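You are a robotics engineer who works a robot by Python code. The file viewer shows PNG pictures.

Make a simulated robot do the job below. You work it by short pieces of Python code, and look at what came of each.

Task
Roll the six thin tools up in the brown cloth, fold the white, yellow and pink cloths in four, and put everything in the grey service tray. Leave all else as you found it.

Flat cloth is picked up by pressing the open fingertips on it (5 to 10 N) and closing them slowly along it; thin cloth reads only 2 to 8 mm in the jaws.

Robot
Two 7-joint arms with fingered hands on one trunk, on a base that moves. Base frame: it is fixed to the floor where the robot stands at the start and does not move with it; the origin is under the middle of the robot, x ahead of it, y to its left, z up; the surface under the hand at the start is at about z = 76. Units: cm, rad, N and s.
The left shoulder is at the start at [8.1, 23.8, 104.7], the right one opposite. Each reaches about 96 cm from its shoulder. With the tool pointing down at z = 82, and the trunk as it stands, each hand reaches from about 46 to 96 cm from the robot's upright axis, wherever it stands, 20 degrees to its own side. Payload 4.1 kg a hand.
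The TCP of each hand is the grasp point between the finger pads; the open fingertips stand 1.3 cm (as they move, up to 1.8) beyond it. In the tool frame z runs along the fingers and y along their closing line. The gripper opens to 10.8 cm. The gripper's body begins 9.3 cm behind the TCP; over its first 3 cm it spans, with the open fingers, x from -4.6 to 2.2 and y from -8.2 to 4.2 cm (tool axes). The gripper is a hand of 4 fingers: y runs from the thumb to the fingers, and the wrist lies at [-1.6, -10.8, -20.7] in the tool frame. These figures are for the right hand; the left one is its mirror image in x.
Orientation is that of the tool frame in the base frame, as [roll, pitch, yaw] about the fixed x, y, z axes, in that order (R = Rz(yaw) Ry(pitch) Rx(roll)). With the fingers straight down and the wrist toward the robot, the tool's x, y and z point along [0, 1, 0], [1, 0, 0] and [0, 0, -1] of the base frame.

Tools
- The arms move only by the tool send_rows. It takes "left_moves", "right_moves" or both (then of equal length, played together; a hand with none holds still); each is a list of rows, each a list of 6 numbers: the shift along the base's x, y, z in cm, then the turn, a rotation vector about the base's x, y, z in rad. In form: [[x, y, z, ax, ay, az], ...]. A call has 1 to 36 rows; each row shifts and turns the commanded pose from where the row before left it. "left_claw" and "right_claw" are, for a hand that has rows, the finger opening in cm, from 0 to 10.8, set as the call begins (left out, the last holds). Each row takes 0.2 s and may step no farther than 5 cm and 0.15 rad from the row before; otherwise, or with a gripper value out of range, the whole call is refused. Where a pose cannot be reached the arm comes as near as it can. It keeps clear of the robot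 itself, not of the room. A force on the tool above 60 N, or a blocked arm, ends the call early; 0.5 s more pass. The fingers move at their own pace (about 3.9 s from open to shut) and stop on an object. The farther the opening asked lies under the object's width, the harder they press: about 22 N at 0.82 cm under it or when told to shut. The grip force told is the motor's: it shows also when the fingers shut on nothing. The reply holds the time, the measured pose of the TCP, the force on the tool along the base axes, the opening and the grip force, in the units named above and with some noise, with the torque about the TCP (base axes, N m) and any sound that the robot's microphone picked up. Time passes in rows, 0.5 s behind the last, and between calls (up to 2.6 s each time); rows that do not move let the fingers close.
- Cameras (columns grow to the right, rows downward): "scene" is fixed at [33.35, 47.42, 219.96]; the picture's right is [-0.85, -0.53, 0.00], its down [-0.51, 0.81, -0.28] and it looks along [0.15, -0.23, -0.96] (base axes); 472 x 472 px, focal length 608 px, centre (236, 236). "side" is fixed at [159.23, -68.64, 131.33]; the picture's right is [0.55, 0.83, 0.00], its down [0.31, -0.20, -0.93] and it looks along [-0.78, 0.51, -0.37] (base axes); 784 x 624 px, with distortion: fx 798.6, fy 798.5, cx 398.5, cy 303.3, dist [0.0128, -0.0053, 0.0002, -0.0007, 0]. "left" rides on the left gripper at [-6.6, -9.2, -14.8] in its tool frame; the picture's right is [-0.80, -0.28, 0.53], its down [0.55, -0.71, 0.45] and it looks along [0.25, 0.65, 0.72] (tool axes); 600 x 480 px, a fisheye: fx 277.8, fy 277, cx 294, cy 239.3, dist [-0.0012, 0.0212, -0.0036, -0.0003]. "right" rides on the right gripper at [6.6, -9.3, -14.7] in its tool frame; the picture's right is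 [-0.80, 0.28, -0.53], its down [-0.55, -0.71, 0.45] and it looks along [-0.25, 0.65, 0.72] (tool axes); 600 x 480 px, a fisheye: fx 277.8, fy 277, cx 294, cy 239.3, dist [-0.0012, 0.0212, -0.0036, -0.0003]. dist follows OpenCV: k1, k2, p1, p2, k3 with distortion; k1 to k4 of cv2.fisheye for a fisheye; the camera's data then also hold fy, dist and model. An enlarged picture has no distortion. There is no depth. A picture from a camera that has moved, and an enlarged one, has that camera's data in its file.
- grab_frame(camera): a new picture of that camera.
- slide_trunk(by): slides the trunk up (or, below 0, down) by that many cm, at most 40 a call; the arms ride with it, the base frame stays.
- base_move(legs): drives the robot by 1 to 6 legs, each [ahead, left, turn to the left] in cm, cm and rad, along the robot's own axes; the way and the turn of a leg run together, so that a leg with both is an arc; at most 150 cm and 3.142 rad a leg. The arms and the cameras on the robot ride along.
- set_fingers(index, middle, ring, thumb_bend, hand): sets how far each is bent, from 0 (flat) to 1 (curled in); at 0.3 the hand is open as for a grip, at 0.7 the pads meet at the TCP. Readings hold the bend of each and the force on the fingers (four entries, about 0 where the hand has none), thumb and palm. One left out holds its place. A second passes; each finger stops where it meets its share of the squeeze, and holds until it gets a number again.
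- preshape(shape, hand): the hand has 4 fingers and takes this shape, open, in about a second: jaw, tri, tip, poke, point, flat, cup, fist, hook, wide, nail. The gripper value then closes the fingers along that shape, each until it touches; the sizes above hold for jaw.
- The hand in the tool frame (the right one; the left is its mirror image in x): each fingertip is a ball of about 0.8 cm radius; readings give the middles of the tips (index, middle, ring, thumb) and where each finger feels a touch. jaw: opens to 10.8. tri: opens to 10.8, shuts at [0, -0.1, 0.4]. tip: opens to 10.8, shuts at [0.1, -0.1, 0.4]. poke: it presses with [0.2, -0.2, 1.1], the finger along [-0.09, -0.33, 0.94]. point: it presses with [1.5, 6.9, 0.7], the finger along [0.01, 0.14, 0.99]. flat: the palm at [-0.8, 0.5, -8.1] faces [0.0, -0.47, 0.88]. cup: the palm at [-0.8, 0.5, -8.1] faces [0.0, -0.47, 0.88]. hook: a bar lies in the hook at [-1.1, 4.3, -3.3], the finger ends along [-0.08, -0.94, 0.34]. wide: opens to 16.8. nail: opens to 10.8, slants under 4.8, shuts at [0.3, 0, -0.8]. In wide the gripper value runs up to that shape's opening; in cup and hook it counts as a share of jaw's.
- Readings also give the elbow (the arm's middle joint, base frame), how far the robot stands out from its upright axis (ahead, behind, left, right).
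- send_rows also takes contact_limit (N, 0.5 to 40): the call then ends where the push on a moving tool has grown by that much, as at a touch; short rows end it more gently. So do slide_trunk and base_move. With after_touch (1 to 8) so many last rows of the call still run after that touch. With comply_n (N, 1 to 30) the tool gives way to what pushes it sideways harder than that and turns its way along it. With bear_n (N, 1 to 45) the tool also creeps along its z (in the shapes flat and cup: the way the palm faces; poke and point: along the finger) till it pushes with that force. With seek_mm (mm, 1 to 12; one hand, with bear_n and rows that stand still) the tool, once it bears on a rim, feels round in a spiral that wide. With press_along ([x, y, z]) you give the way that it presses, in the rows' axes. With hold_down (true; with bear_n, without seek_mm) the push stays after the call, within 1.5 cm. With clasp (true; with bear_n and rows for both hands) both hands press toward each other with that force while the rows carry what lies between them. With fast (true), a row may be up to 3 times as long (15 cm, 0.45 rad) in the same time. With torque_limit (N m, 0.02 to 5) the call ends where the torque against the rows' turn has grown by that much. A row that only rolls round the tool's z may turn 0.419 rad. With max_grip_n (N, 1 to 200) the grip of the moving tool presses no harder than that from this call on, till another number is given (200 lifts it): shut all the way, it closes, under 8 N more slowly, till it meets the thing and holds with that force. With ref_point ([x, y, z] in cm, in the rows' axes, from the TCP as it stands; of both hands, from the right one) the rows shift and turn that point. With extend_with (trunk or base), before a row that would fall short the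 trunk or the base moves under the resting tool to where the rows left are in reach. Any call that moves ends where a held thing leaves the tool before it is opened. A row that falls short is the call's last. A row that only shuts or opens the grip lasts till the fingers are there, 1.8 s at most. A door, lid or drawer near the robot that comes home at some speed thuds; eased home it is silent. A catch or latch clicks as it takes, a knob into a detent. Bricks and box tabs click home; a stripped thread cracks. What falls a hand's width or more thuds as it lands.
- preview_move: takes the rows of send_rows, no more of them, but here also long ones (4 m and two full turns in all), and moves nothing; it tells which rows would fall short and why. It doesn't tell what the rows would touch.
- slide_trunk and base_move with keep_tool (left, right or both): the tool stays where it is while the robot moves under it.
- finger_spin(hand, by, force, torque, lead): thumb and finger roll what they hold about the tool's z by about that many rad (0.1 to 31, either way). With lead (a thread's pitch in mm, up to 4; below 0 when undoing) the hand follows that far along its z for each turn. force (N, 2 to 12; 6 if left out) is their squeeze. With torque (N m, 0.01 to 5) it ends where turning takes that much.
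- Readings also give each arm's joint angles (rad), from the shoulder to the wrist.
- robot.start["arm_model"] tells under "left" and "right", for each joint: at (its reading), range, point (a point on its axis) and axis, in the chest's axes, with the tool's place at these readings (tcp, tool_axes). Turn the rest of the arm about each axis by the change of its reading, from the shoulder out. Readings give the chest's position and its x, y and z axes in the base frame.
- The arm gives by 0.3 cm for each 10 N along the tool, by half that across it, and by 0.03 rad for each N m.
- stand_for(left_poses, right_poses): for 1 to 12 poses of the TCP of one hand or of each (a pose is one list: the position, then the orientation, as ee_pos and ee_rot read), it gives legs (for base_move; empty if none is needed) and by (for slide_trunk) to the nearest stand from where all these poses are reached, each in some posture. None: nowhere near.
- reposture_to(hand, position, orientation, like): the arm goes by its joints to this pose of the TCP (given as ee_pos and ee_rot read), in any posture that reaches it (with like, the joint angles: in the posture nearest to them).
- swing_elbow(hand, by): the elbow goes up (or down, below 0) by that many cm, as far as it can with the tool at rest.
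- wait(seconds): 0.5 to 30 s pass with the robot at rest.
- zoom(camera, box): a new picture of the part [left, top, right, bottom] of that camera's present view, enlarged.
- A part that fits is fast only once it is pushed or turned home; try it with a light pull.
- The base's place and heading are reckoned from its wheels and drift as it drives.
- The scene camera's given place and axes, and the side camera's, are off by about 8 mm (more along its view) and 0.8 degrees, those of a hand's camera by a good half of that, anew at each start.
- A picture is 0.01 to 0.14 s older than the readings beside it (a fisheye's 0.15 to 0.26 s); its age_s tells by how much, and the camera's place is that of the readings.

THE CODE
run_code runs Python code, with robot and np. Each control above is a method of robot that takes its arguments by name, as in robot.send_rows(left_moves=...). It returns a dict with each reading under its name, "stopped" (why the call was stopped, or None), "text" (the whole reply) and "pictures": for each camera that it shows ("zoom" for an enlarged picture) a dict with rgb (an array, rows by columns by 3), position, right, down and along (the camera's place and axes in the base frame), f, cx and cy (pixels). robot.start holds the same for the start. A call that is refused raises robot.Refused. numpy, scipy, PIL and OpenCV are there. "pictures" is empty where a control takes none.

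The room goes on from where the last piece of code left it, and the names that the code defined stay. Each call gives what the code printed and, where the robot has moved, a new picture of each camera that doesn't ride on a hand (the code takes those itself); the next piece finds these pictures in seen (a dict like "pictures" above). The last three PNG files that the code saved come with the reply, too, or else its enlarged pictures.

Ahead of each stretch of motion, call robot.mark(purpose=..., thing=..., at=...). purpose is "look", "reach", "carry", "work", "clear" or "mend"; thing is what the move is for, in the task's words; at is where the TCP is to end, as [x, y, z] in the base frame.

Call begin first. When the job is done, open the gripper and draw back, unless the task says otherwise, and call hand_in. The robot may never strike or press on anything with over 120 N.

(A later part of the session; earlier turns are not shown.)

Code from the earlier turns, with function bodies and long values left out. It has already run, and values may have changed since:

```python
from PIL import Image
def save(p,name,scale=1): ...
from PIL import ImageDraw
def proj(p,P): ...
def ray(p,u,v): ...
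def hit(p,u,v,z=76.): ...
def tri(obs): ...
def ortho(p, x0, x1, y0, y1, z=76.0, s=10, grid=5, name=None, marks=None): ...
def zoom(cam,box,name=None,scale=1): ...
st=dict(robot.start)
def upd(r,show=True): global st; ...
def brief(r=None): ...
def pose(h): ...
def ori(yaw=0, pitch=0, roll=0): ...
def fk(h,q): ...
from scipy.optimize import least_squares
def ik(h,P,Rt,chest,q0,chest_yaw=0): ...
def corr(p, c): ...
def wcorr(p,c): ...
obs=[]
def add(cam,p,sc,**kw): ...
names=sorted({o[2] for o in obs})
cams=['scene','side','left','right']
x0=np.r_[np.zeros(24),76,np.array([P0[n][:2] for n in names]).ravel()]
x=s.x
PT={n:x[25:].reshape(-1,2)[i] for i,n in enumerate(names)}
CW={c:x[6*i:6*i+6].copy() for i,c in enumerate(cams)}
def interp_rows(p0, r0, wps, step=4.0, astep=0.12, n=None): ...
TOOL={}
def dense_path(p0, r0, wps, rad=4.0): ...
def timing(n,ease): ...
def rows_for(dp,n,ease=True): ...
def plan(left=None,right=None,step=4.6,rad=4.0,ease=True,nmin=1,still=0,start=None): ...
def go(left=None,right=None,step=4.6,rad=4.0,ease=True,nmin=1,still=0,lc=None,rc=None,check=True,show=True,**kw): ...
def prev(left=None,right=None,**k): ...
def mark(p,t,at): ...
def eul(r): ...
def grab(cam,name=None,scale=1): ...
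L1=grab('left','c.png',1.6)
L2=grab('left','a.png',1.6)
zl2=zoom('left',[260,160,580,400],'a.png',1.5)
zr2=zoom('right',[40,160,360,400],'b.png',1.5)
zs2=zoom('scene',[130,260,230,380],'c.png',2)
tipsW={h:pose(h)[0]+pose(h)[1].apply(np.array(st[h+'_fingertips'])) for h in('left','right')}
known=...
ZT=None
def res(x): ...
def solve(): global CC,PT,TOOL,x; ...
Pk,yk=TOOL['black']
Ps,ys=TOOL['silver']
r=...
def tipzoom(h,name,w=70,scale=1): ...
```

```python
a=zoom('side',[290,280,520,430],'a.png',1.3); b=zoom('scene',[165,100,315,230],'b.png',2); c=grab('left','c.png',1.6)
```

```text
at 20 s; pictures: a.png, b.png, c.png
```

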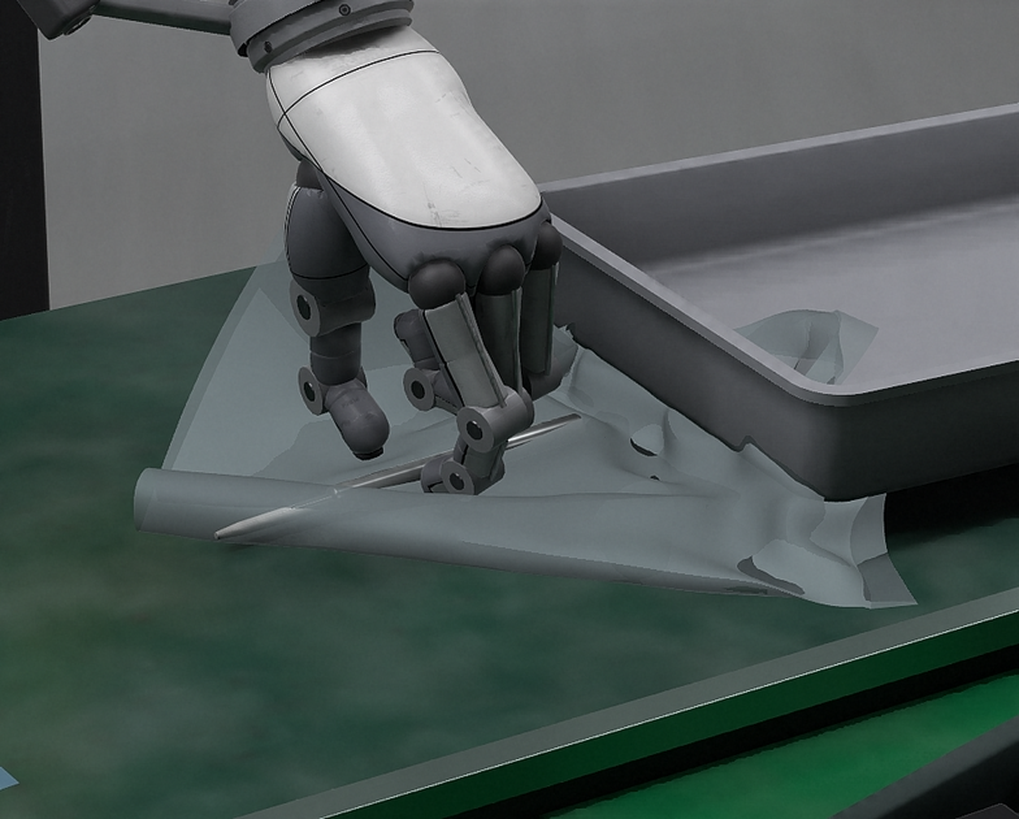

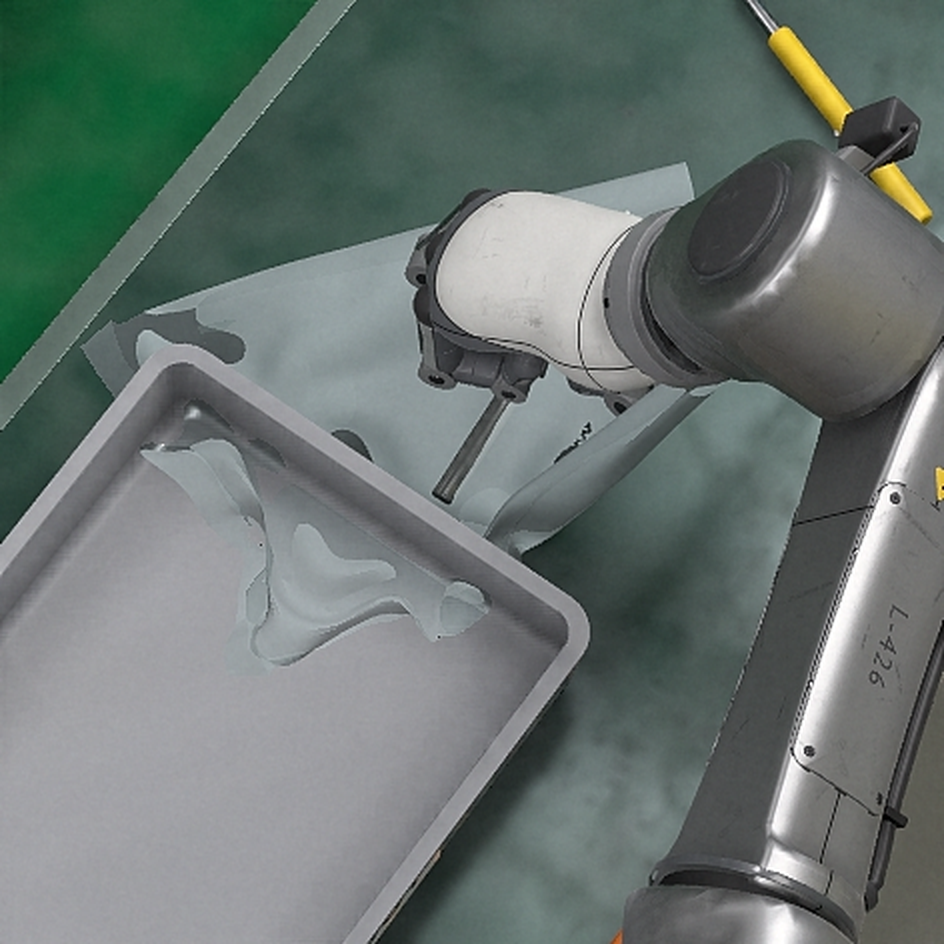

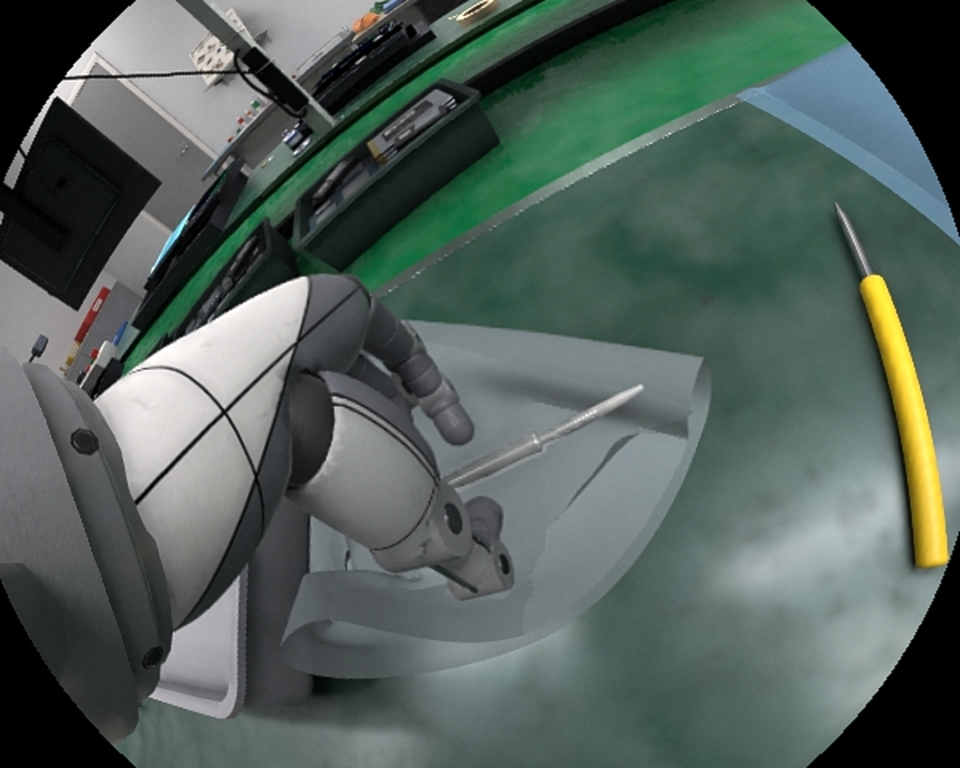

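```python
r=upd(robot.send_rows(left_moves=[[0,0,-0.2,0,0,0]]*2+[[0]*6]*3,right_moves=[[0,0,-0.08,0,0,0]]*2+[[0]*6]*3,bear_n=4))
for h in('left','right'): print(r[h+'_finger forces'],r[h+'_fingertips'],r.get(h+'_mean force'))
print(r['text'][:300])
a=tipzoom('left','a.png'); b=tipzoom('right','b.png')
```

```text
t=24.1 stopped=None
 L p=[65.99, -10.36, 76.33] r=[3.14, -0.002, 1.689] F=[-0.5, 0.0, 3.8] gap=2.78 g=0.0 elb=[39.4, 20.4, 97.2]
 R p=[64.05, -40.59, 76.04] r=[3.136, 0.002, 1.88] F=[1.3, -0.9, 5.4] gap=2.82 g=0.0 elb=[22.7, -56.6, 105.9]
[0.0, 0.0, 0.2, 0.1, 0.0, 0.0] [[-0.09, 2.17, -0.76], [0.94, -0.43, -5.11], [2.72, -0.77, -5.9], [-0.01, -2.22, -0.93]] [-0.5, -0.05, 2.36]
[5.0, 0.0, 0.0, 0.0, 0.0, 0.0] [[0.08, 2.2, -0.83], [-0.97, -0.42, -5.07], [-2.71, -0.75, -6.07], [-0.01, -2.17, -0.92]] [1.11, -1.02, 5.1]
t: 24.1
left_ee_pos: [65.99, -10.36, 76.33]
left_ee_rot: [3.14, -0.002, 1.689]
left_wrist_force: [-0.5, 0.0, 3.8]
left_mean force: [-0.5, -0.05, 2.36]
left_torque: [0.05, -0.04, -0.04]
left_finger_gap: 2.78
left_grasp_force: 0.0
left_shape: nail
left_bend: [0.68, 0.93, 0.95, 0.29]
left_finger forces
at 24 s; pictures: scene, side, a.png, b.png
```

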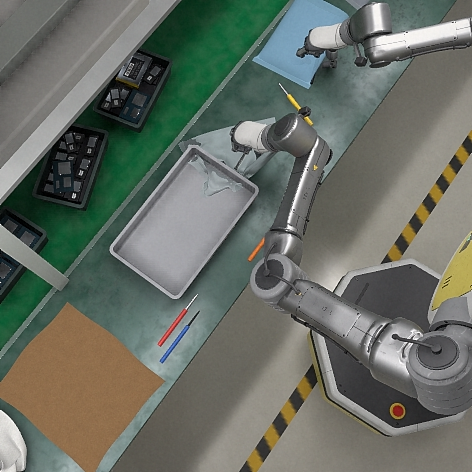

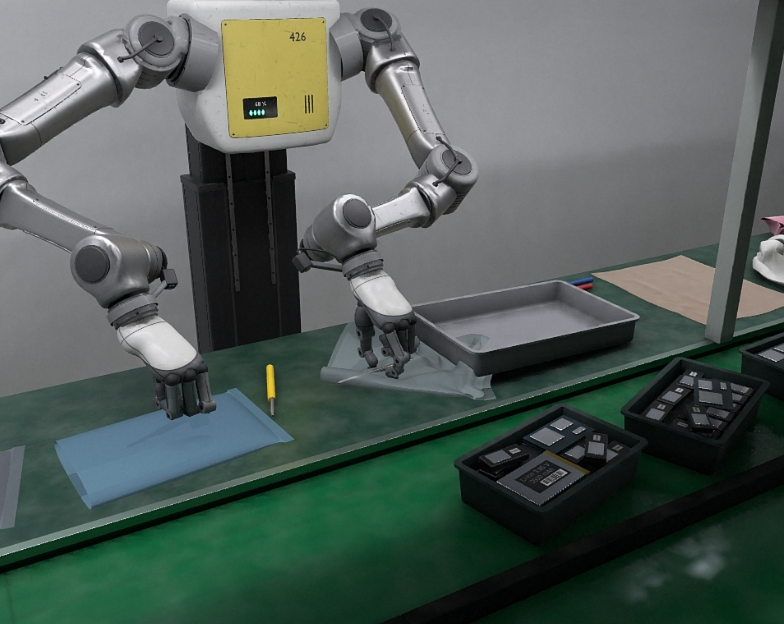

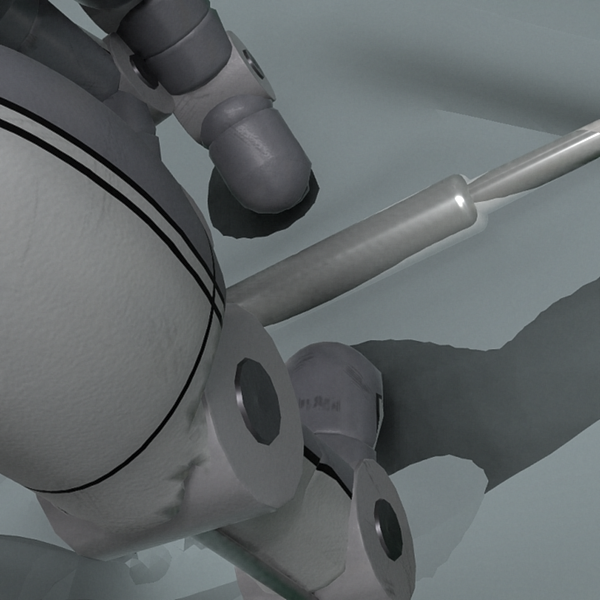

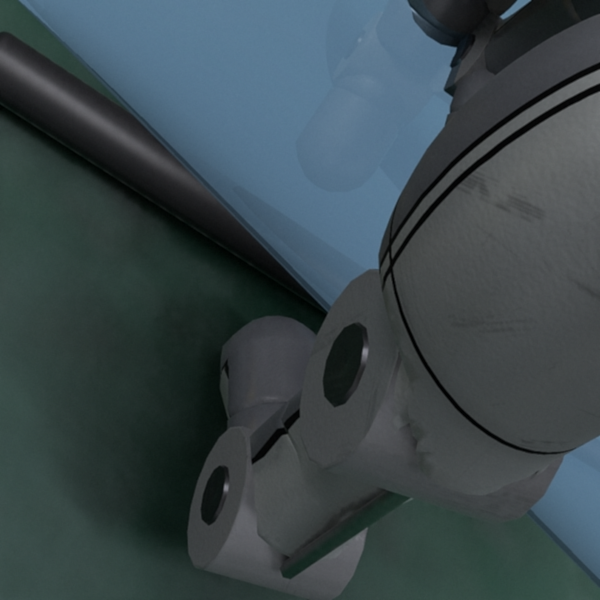

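```python
r=upd(robot.send_rows(left_moves=[[0,0,-0.12,0,0,0]]*2+[[0]*6]*1,bear_n=4.5)); print(r['left_finger forces'])
r=upd(robot.send_rows(left_moves=[[0]*6]*9,right_moves=[[0]*6]*9,left_claw=0,right_claw=0,max_grip_n=5,bear_n=3.5))
for h in('left','right'): print(r[h+'_finger forces'],r[h+'_fingertips'],r.get(h+'_mean force'))
a=tipzoom('left','a.png'); b=tipzoom('right','b.png')
```

```text
t=28.1 stopped=None
 L p=[66.0, -10.4, 76.34] r=[3.138, -0.002, 1.689] F=[0.4, -0.2, 7.4] gap=2.65 g=0.1 elb=[39.4, 20.4, 97.2]
 R p=[64.03, -40.59, 76.07] r=[3.138, 0.0, 1.88] F=[0.3, -0.8, 4.8] gap=2.78 g=0.1 elb=[22.8, -56.6, 105.9]
[0.0, 0.0, 0.0, 0.1, 0.1, 0.1]
t=31.1 stopped=None
 L p=[66.03, -10.39, 76.65] r=[3.14, -0.002, 1.689] F=[-0.5, 0.2, 2.7] gap=0.3 g=5.6 elb=[39.4, 20.4, 97.3]
 R p=[64.01, -40.62, 76.0] r=[3.142, 0.0, 1.881] F=[-0.8, -0.5, 3.6] gap=0.56 g=5.0 elb=[22.8, -56.6, 105.9]
[0.0, 0.0, 0.1, 0.0, 0.1, 0.1] [[-0.21, 1.2, -0.68], [0.88, -0.37, -6.27], [2.66, -0.59, -6.89], [-0.24, -1.01, -0.76]] [-0.21, 0.76, 4.39]
[5.2, 0.0, 0.1, 0.1, 5.1, 0.0] [[0.37, 1.03, -0.79], [-1.05, -0.29, -6.15], [-2.74, -0.61, -6.88], [0.27, -0.9, -0.84]] [-0.46, -0.5, 3.51]
at 31 s; pictures: scene, side, a.png, b.png
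```

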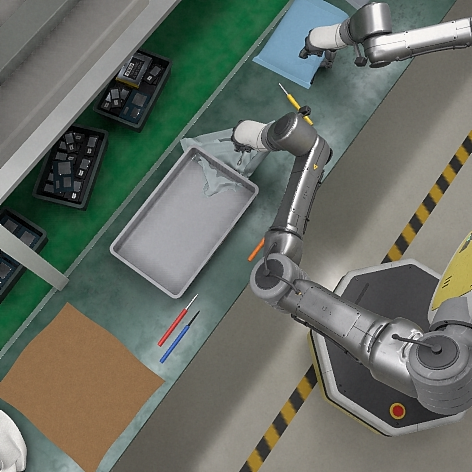

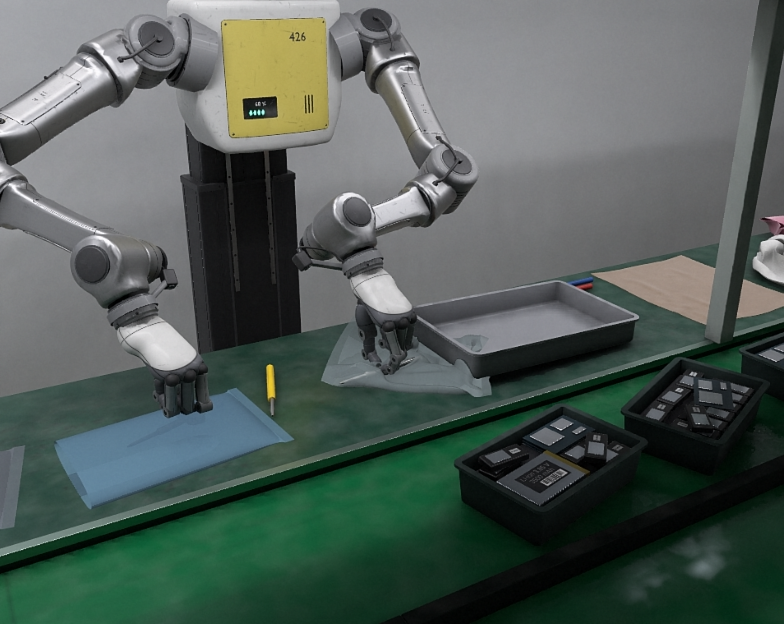

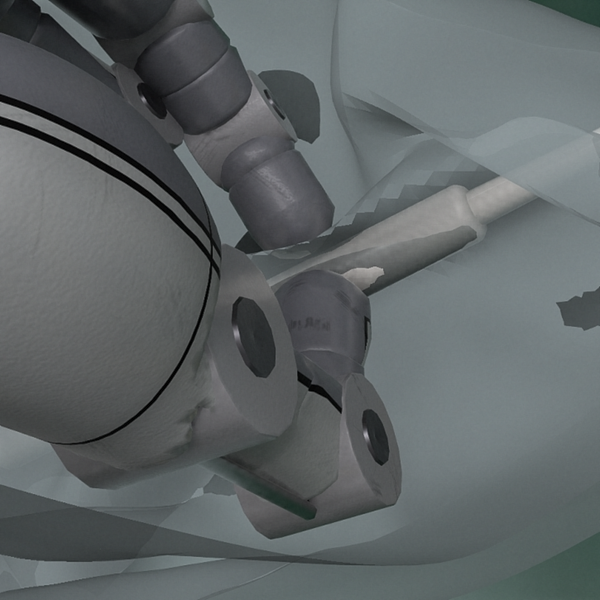

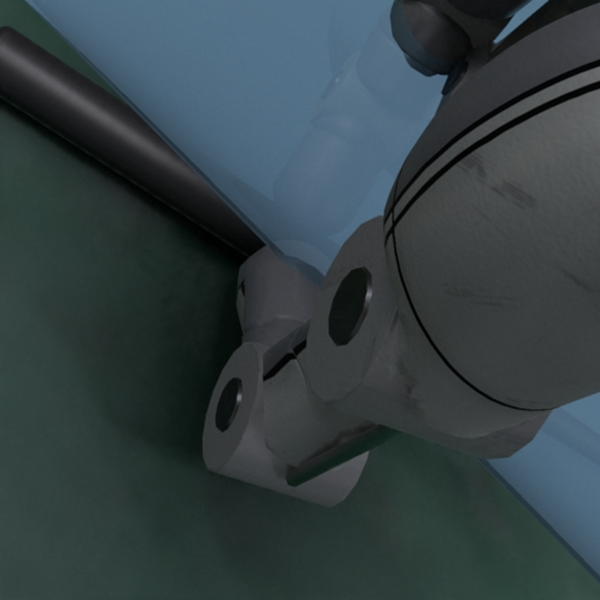

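```python
mark('carry','silver and black thin tools',[66,-10.4,80])
r=upd(robot.send_rows(left_moves=[[0,0,0.6,0,0,0]]*4,right_moves=[[0,0,0.8,0,0,0]]*4))
for h in('left','right'): print(r[h+'_finger forces'],r[h+'_fingertips'])
a=zoom('side',[290,280,520,430],'a.png',1.3); b=tipzoom('left','b.png',110); c=tipzoom('right','c.png',110)
```

```text
t=32.8 stopped=None
 L p=[66.01, -10.36, 78.88] r=[3.14, -0.002, 1.691] F=[-0.1, 0.8, -1.2] gap=0.2 g=4.7 elb=[39.9, 20.6, 97.9]
 R p=[64.02, -40.61, 79.06] r=[-3.14, 0.0, 1.88] F=[-0.2, -0.1, -1.9] gap=0.49 g=4.9 elb=[22.7, -57.3, 107.8]
[0.0, 0.0, 0.1, 0.0, 0.0, 0.0] [[-0.24, 1.09, -0.66], [0.88, -0.37, -6.27], [2.66, -0.59, -6.89], [-0.24, -1.01, -0.76]]
[3.2, 0.0, 0.0, 0.0, 3.3, 0.0] [[0.37, 1.0, -0.79], [-1.05, -0.29, -6.15], [-2.74, -0.61, -6.88], [0.27, -0.9, -0.84]]
at 34 s; pictures: scene, side, a.png, b.png, c.png
```

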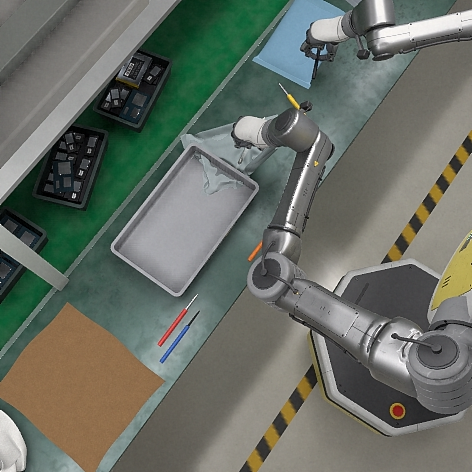

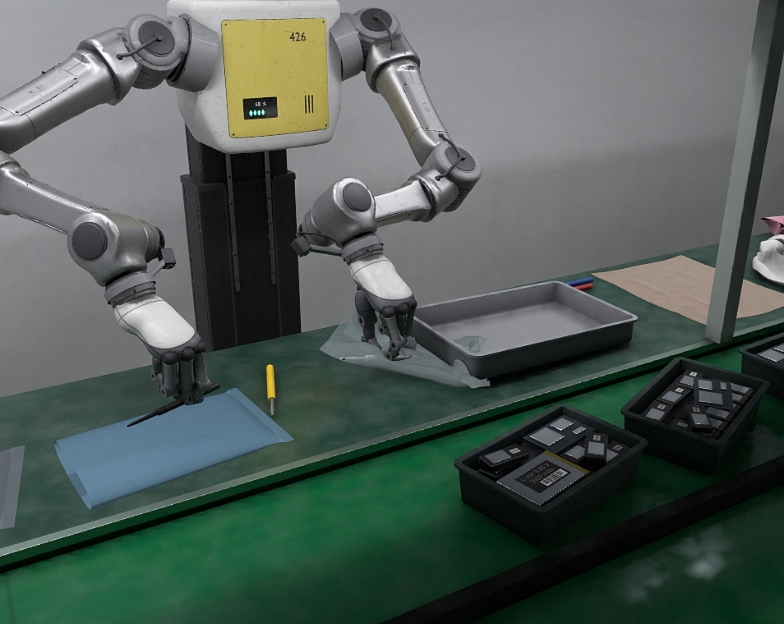

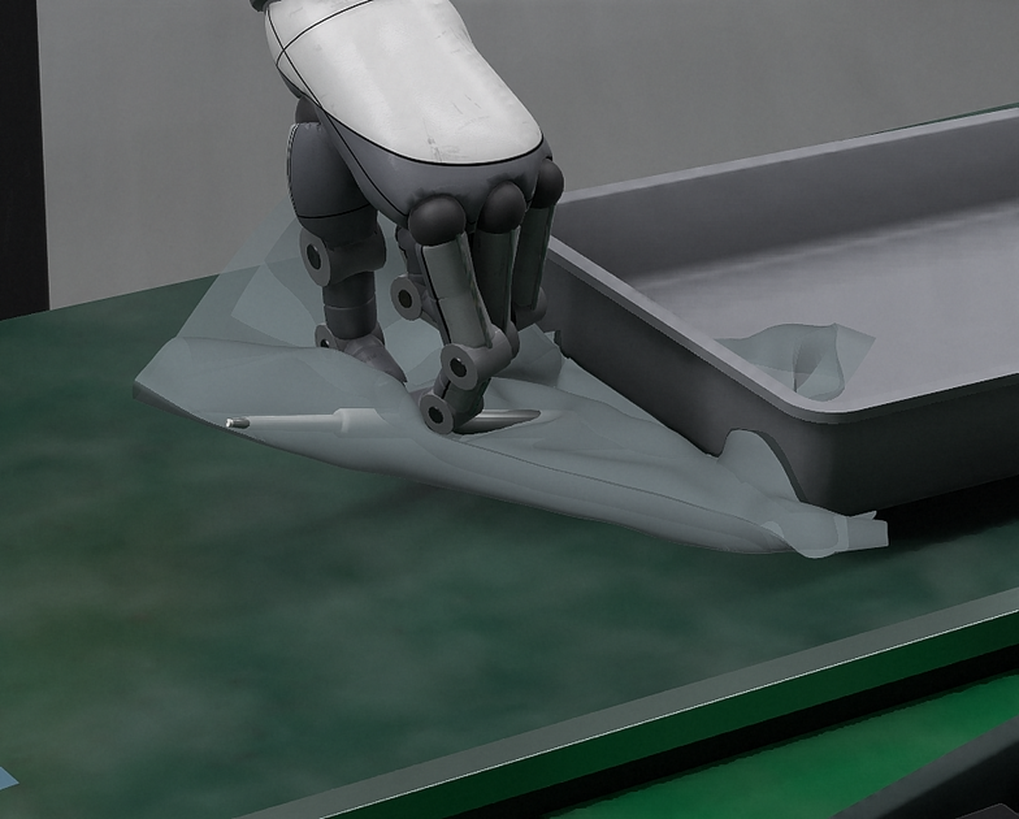

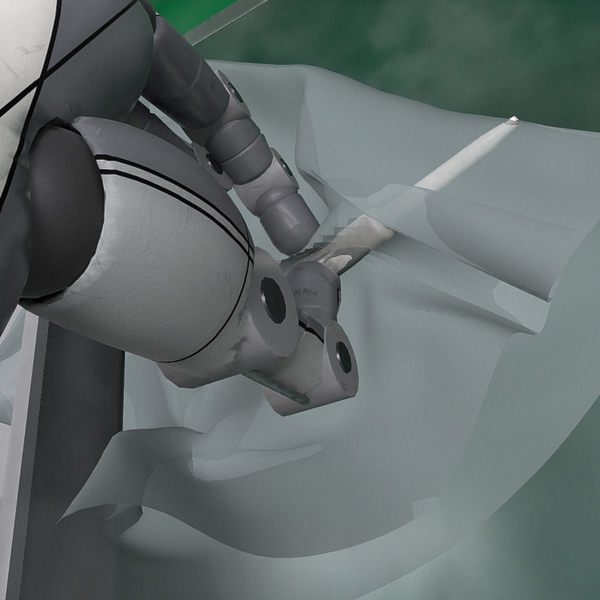

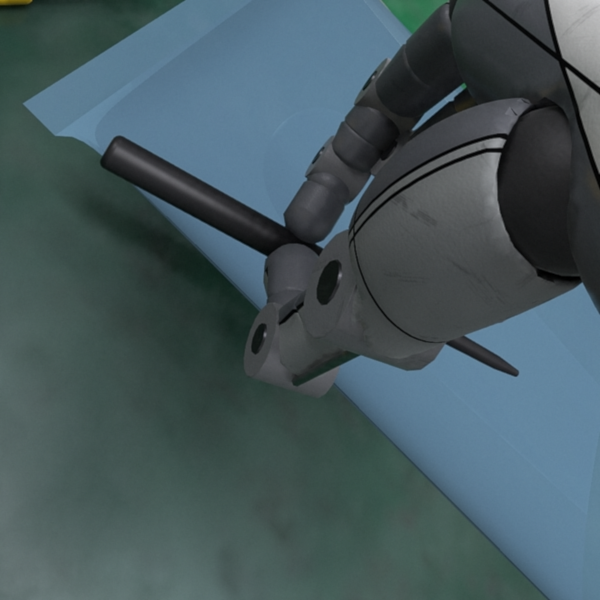

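```python
mark('mend','silver thin tool',[66,-10.4,78.5])
r=upd(robot.send_rows(left_moves=[[0,0,-0.7,0,0,0]]*3,right_moves=[[0,0,1.5,0,0,0]]*3))
r=upd(robot.send_rows(left_moves=[[0]*6]*4+[[0,0,0.7,0,0,0]]*3,left_claw=3.2))
a=zoom('side',[290,280,520,430],'a.png',1.3); b=tipzoom('left','b.png',110); c=zoom('scene',[165,100,315,230],'c.png',2)
```

```text
t=34.8 stopped=None
 L p=[66.02, -10.46, 77.08] r=[3.138, 0.0, 1.688] F=[0.8, -0.3, 6.8] gap=0.31 g=5.0 elb=[39.4, 20.3, 97.2]
 R p=[63.95, -40.59, 83.65] r=[3.142, 0.002, 1.88] F=[-0.8, -0.2, -1.8] gap=0.5 g=5.2 elb=[22.6, -58.2, 110.4]
t=38.1 stopped=None
 L p=[66.03, -10.37, 78.88] r=[-3.142, -0.004, 1.691] F=[0.7, -0.8, -0.3] gap=3.3 g=0.1 elb=[39.7, 20.5, 97.7]
 R p=[63.99, -40.59, 83.61] r=[-3.14, 0.0, 1.88] F=[-0.8, -0.2, -1.9] gap=0.5 g=4.9 elb=[22.6, -58.2, 110.4]
at 39 s; pictures: scene, side, a.png, b.png, c.png
```

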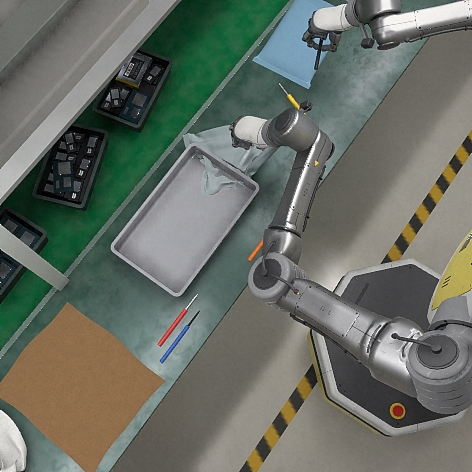

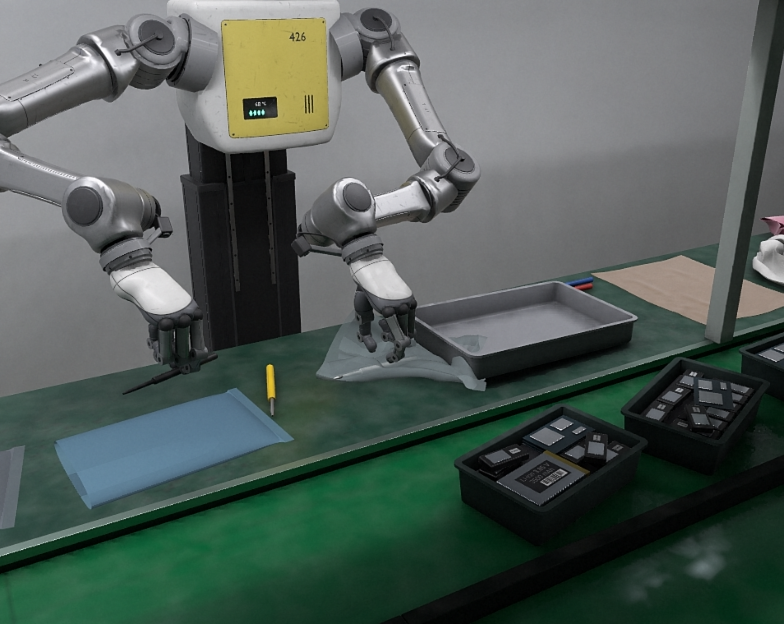

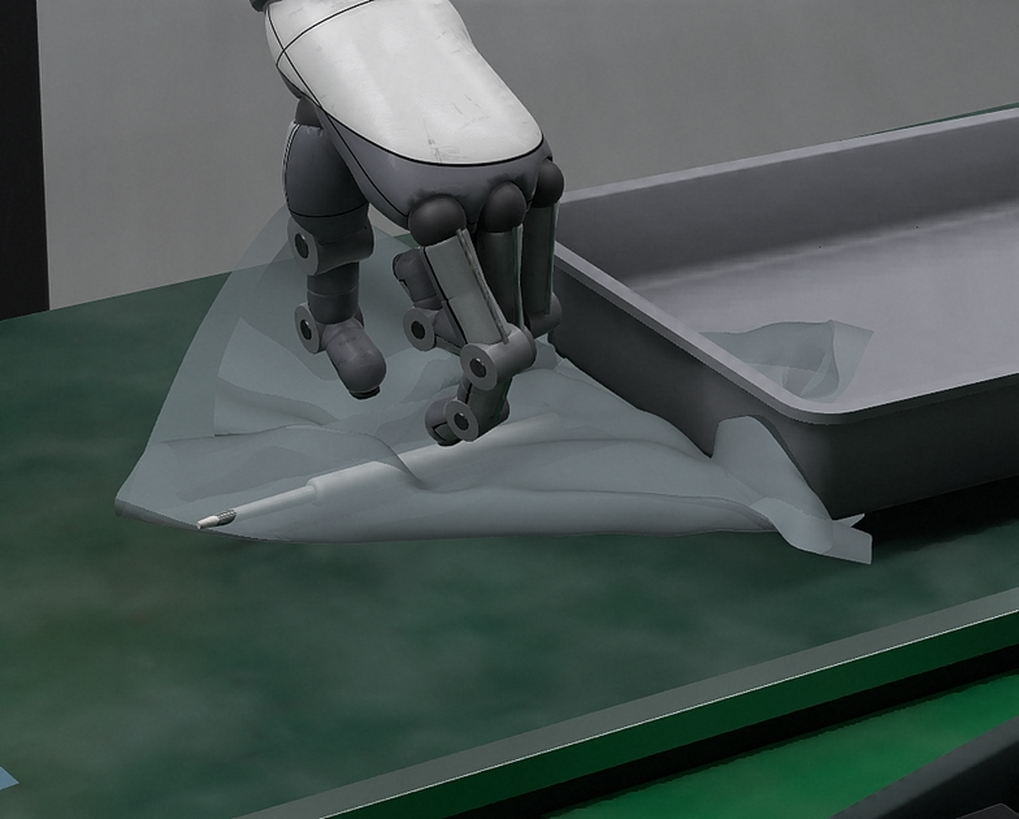

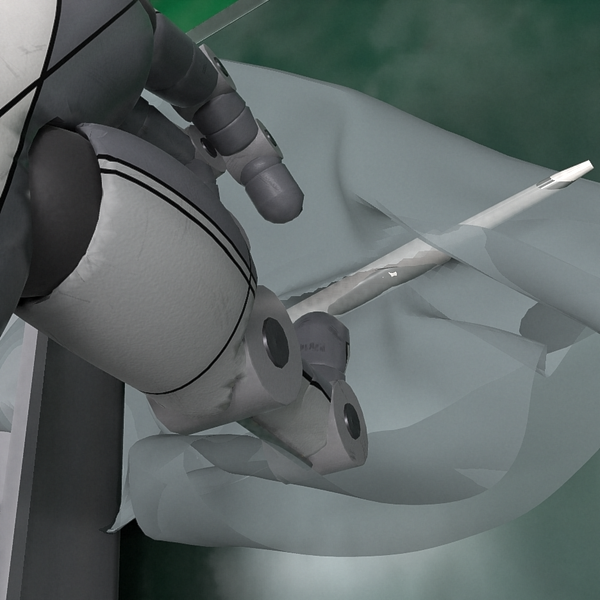

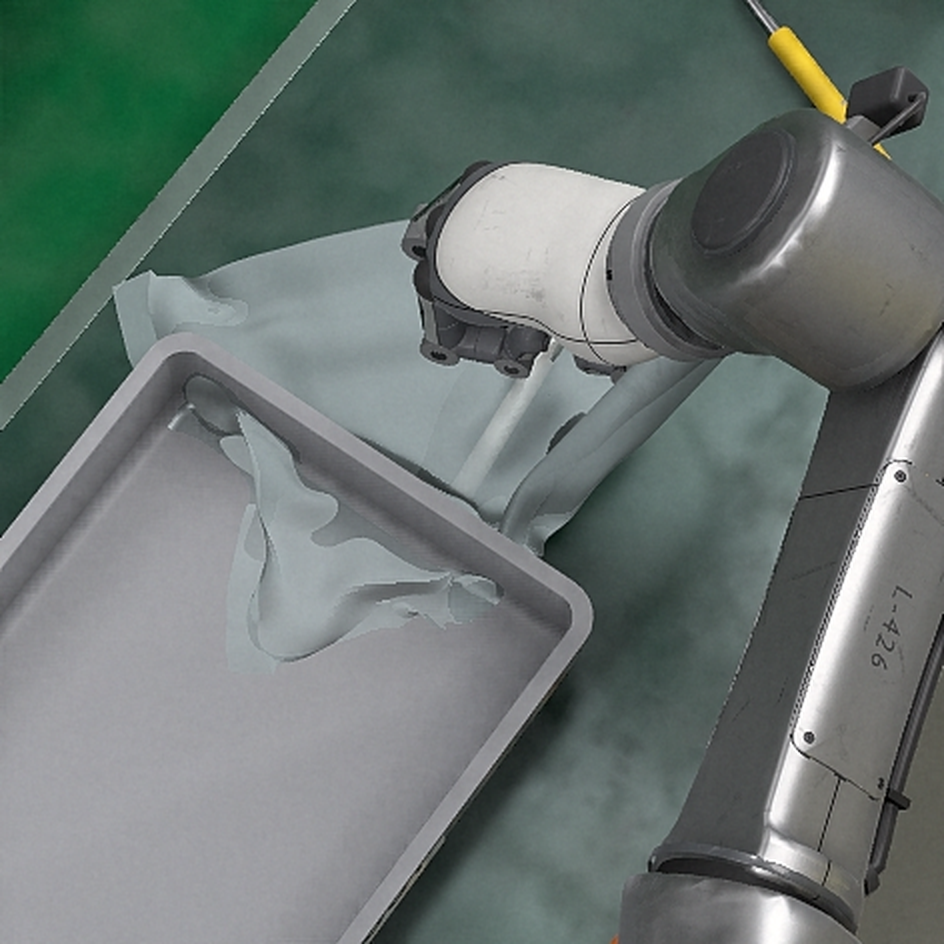

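```python
za=zoom('side',[310,345,400,405],'a.png',1.3); zb_=zoom('left',[350,200,450,300],'b.png',1.5)
Rr=grab('right'); uv=proj(Rr,[66.5,-16,76.5]); print(uv)
zc_=zoom('right',[uv[0]-60,uv[1]-60,uv[0]+60,uv[1]+60],'c.png',1.5)
```

```text
[116.90684162 123.71965363]
at 43 s; pictures: a.png, b.png, c.png
```

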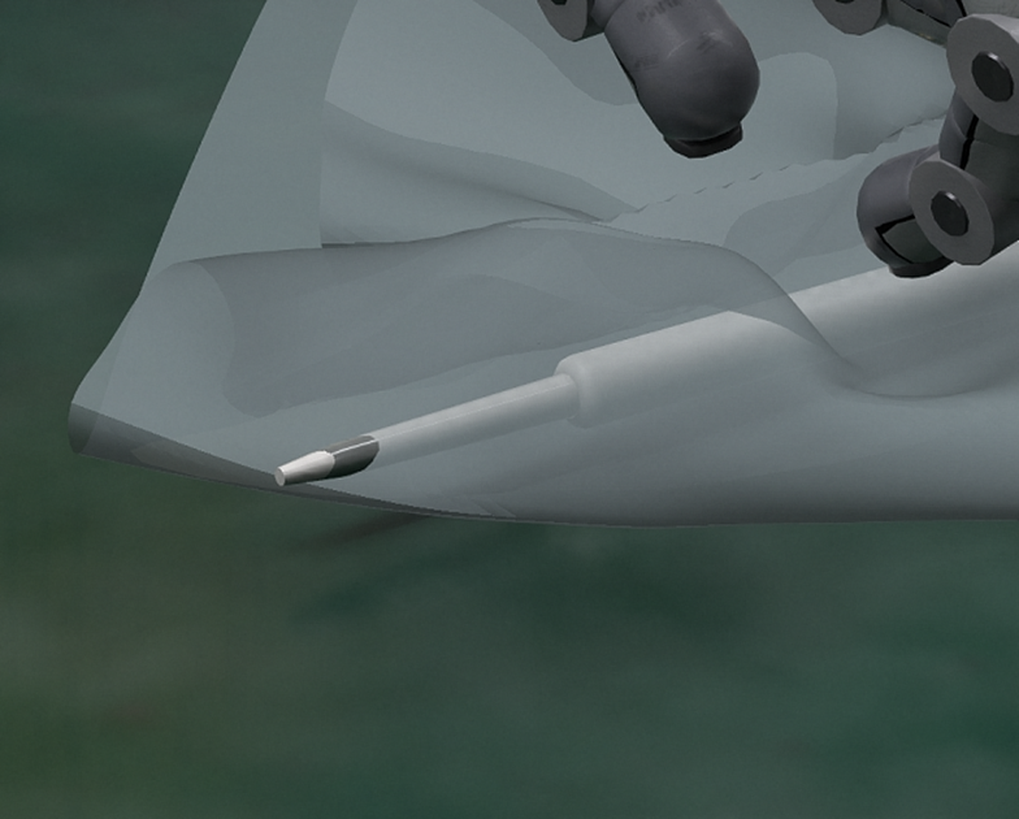

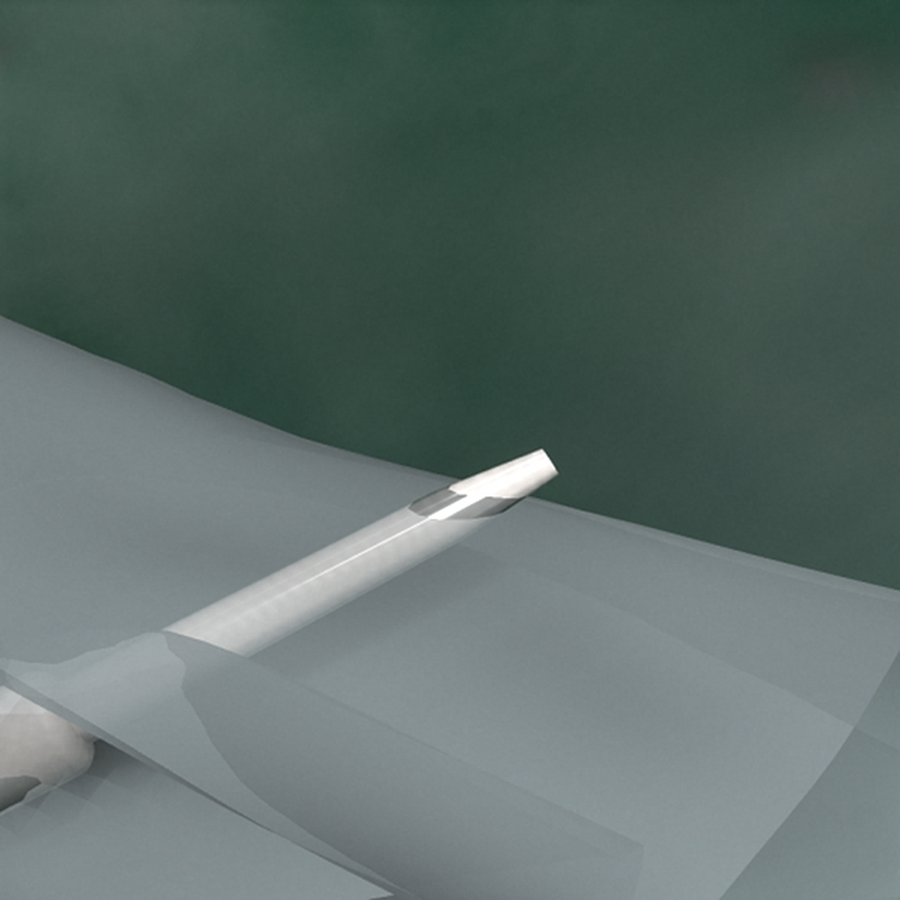

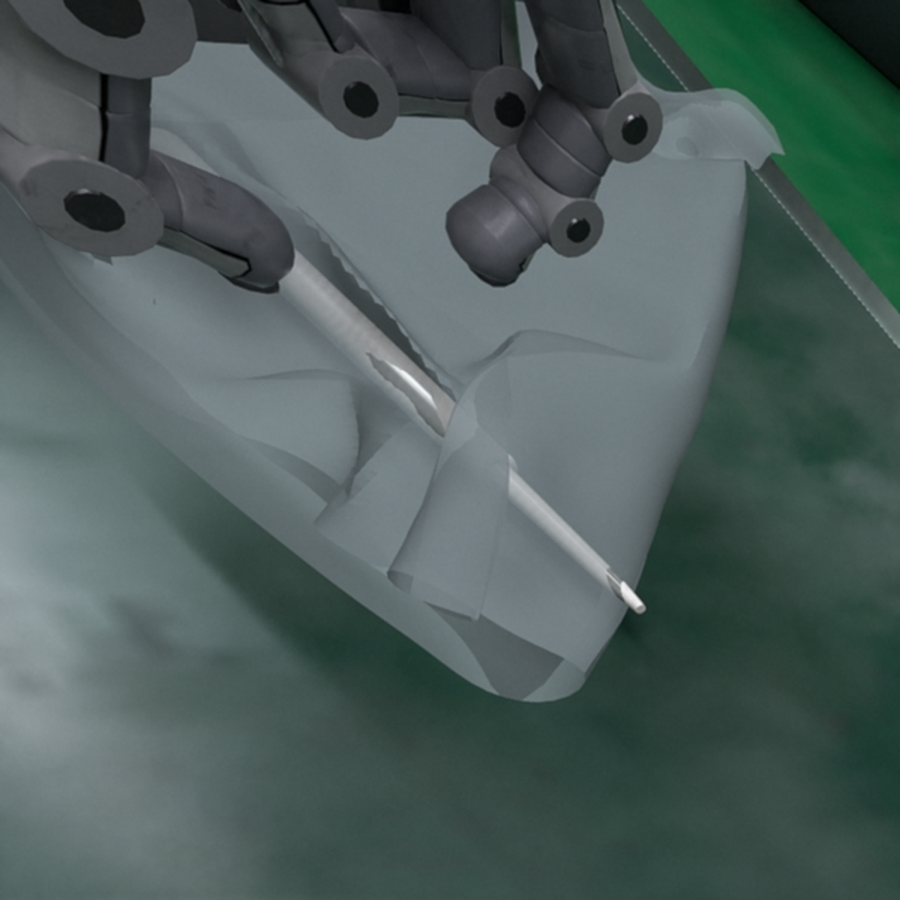

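```python
def C(p,cam): return corr(p,CC[cam])
def T(*a):
    X,e=tri([(C(p,cam),u/sc,v/sc) for cam,p,sc,u,v in a]); return X.round(2),np.round(e,2)
print('tip',T(('side',za,1.3,279,478),('left',zb_,1.5,550,461),('right',zc_,1.5,641,609)))
print('exit',T(('side',za,1.3,372,447),('left',zb_,1.5,440,510),('right',zc_,1.5,612,576)))
print('front',T(('side',za,1.3,567,388),('left',zb_,1.5,75,725)))
print('corner',T(('side',za,1.3,70,430),('right',zc_,1.5,560,697)))
print('end',hit(C(c,'scene'),463/2,490/2,77.0),hit(C(c,'scene'),463/2,490/2,76.5), hit(C(zc_,'right'),160/1.5,137/1.5,77),hit(C(zc_,'right'),160/1.5,137/1.5,76.5))
print('end',T(('scene',c,2,463,490),('right',zc_,1.5,160,140)))
```

```text
tip (array([ 66.1 , -18.64,  77.17]), array([0.05, 0.03, 0.07]))
exit (array([ 66.14, -17.54,  77.22]), array([0.21, 0.21, 0.02]))
front (array([ 65.71, -14.14,  77.02]), array([0.02, 0.02]))
corner (array([ 63.16, -20.2 ,  76.94]), array([0.04, 0.04]))
end [65.23301519 -3.7542437  77.        ] [65.34384834 -3.93310601 76.5       ] [65.25096562 -3.60158642 77.        ] [65.53423386 -2.82586982 76.5       ]
end (array([65.21, -3.74, 77.03]), array([0.02, 0.02]))
at 43 s; pictures: none, as the robot has not moved
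```

```python
ZT=76.06; solve()
Po,yo=TOOL['orange']
mark('reach','orange thin tool',np.r_[Po,76.2])
r=go(left=[([66,-9.5,88],None),(np.r_[Po+[1,0],87],ori(yo)),(np.r_[Po,78.5],None)],right=[([63.5,-39,89],None),([60,-24,89],ori(-1))],lc=2.6,rad=5)
print(r['left_joint angles'],r['right_finger forces'])
def check_tool(h,P,yw,name,z=76.52,box=(194,195,394,395),sc=1.2):
    z_=zoom(h,box); im=Image.fromarray(z_['rgb']).resize((int(600*sc),int(600*sc))); d=ImageDraw.Draw(im)
    ax=np.array([-np.sin(np.radians(yw)),np.cos(np.radians(yw))])
    for t in np.arange(-8.8,6.3,1.0):
        u,v=proj(C(z_,h),np.r_[P+t*ax,z])*sc; d.ellipse([u-2,v-2,u+2,v+2],fill=(255,0,255))
    im.save(name); return z_
a=check_tool('left',Po,yo,'a.png')
```

```text
cost 37.438287984340995 zt 76.07059247592527
scene [-0.15 -0.13  0.05] [ 0.41 -0.   -0.54]
side [ 0.06 -0.2   0.83] [-0.11 -0.18 -0.44]
left [-0.05 -0.3  -0.2 ] [-0.26 -0.39 -0.51]
right [ 0.18  0.13 -0.41] [-0.07  0.1  -0.47]
black (array([ 64.04510129, -40.62074308]), 17.917825920554563)
yellow (array([ 61.54788551, -26.69183845]), 66.56704955776475)
silver (array([ 66.0472967 , -10.28396608]), 6.976324038921802)
orange (array([49.77214333,  8.81786499]), -3.591224197623361)
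red (array([56.47806558, 37.46466711]), -3.461709264555769)
blue (array([53.87134154, 40.36159231]), -3.261024867475292)
{'c_fr': array([81.03, 47.13]), 'c_nl': array([52.95, 75.16]), 'c_nr': array([51.  , 49.58])}
t=45.5 stopped=None
 L p=[49.64, 8.82, 78.51] r=[3.142, 0.005, 1.513] F=[-0.5, 0.8, 0.2] gap=2.7 g=0.1 elb=[28.5, 43.0, 93.3]
 R p=[60.04, -23.96, 89.06] r=[3.138, -0.005, 1.552] F=[-0.5, -1.7, -0.7] gap=0.4 g=5.1 elb=[28.8, -52.6, 104.7]
[0.552, 0.653, -1.192, 2.225, 0.105, -1.59, 1.377] [3.6, 0.0, 0.0, 0.0, 4.1, 0.1]
at 46 s; pictures: scene, side, a.png
```

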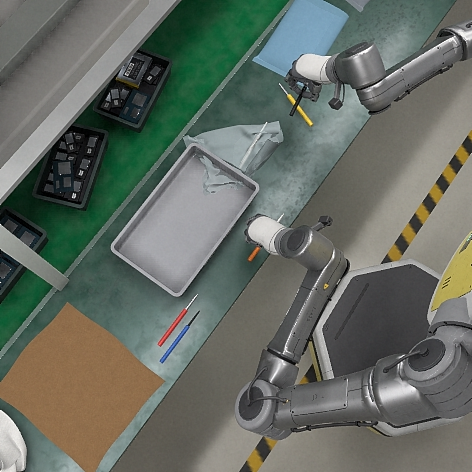

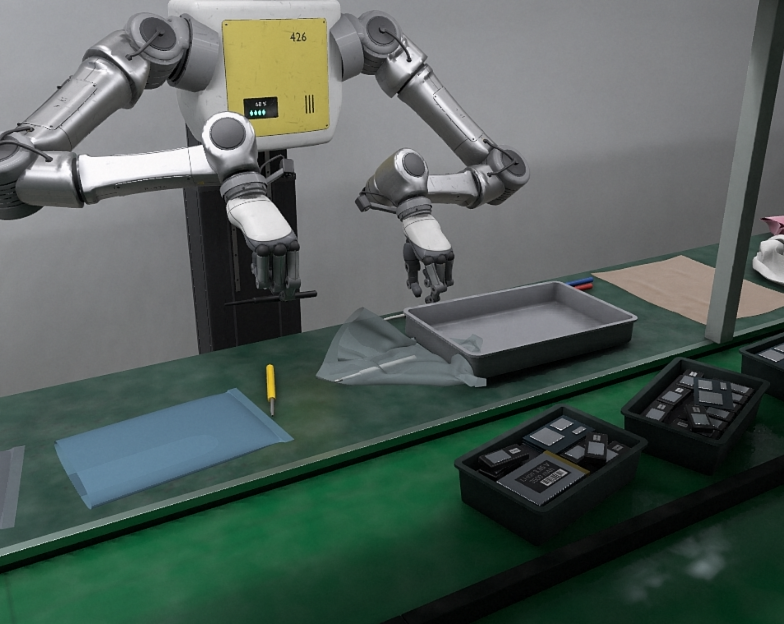

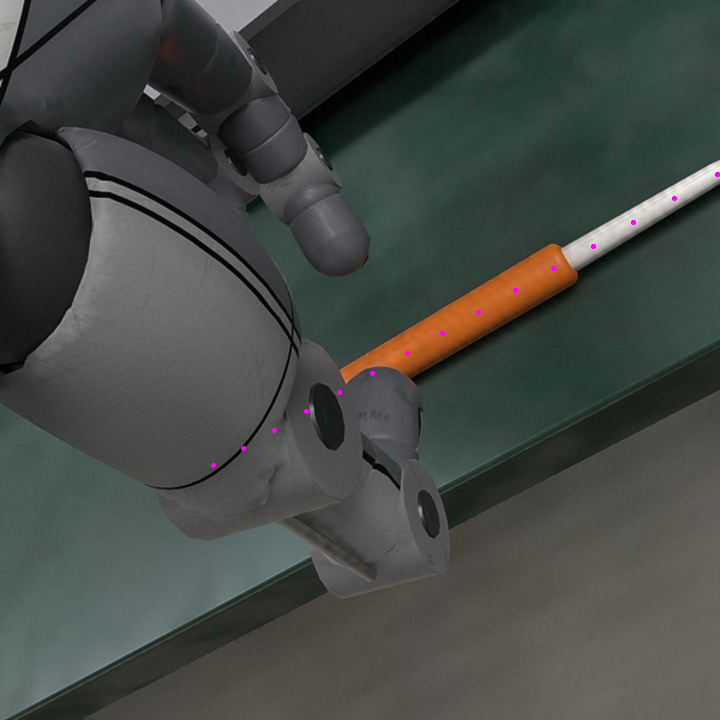

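```python
Z=[0]*6
def pinch(h,P,yw,zs=76.06,lift=None):
    k=h[0]+'c'
    r=go(**{h:[(np.r_[P,zs+0.12],ori(yw))]},step=1.0,show=False)
    r=upd(robot.send_rows(**{h+'_moves':[Z]*2},bear_n=3.5),False); print('down',r[h+'_ee_pos'],r[h+'_wrist_force'],r[h+'_finger forces'])
    r=upd(robot.send_rows(**{h+'_moves':[Z]*7,h+'_claw':0},max_grip_n=6,bear_n=3),False); print('shut',r[h+'_ee_pos'],r[h+'_finger_gap'],r[h+'_finger forces'])
    return r
r=pinch('left',Po,yo)
mark('carry','orange thin tool',np.r_[Po+[3,0],88])
r=upd(robot.send_rows(left_moves=[[0,0,0.8,0,0,0]]*3+[[0,0,1.8,0,0,0],[0.4,0,2.6,0,0,0],[1.2,0,2.6,0,0,0],[1.6,0,1.6,0,0,0],[1.0,0,0.5,0,0,0]]))
print(r['left_finger forces'],r['right_finger forces'])
a=tipzoom('left','a.png',120); b=tipzoom('right','b.png',120)
```

```text
down [49.86, 8.85, 76.12] [1.0, 0.4, 3.2] [1.4, 0.0, 0.0, 0.0, 0.0, 0.0]
shut [49.84, 8.86, 76.15] 0.38 [5.3, 0.0, 0.0, 0.0, 5.1, 0.0]
t=53.1 stopped=None
 L p=[54.02, 8.78, 87.49] r=[3.138, 0.0, 1.505] F=[-0.3, 0.0, -0.7] gap=0.26 g=6.2 elb=[33.6, 41.9, 97.2]
 R p=[60.04, -23.97, 89.06] r=[3.138, -0.005, 1.552] F=[-0.4, -1.6, -0.7] gap=0.36 g=5.2 elb=[28.8, -52.6, 104.7]
[5.0, 0.1, 0.1, 0.0, 5.2, 0.0] [3.5, 0.0, 0.1, 0.0, 3.9, 0.0]
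at 53 s; pictures: scene, side, a.png, b.png
```

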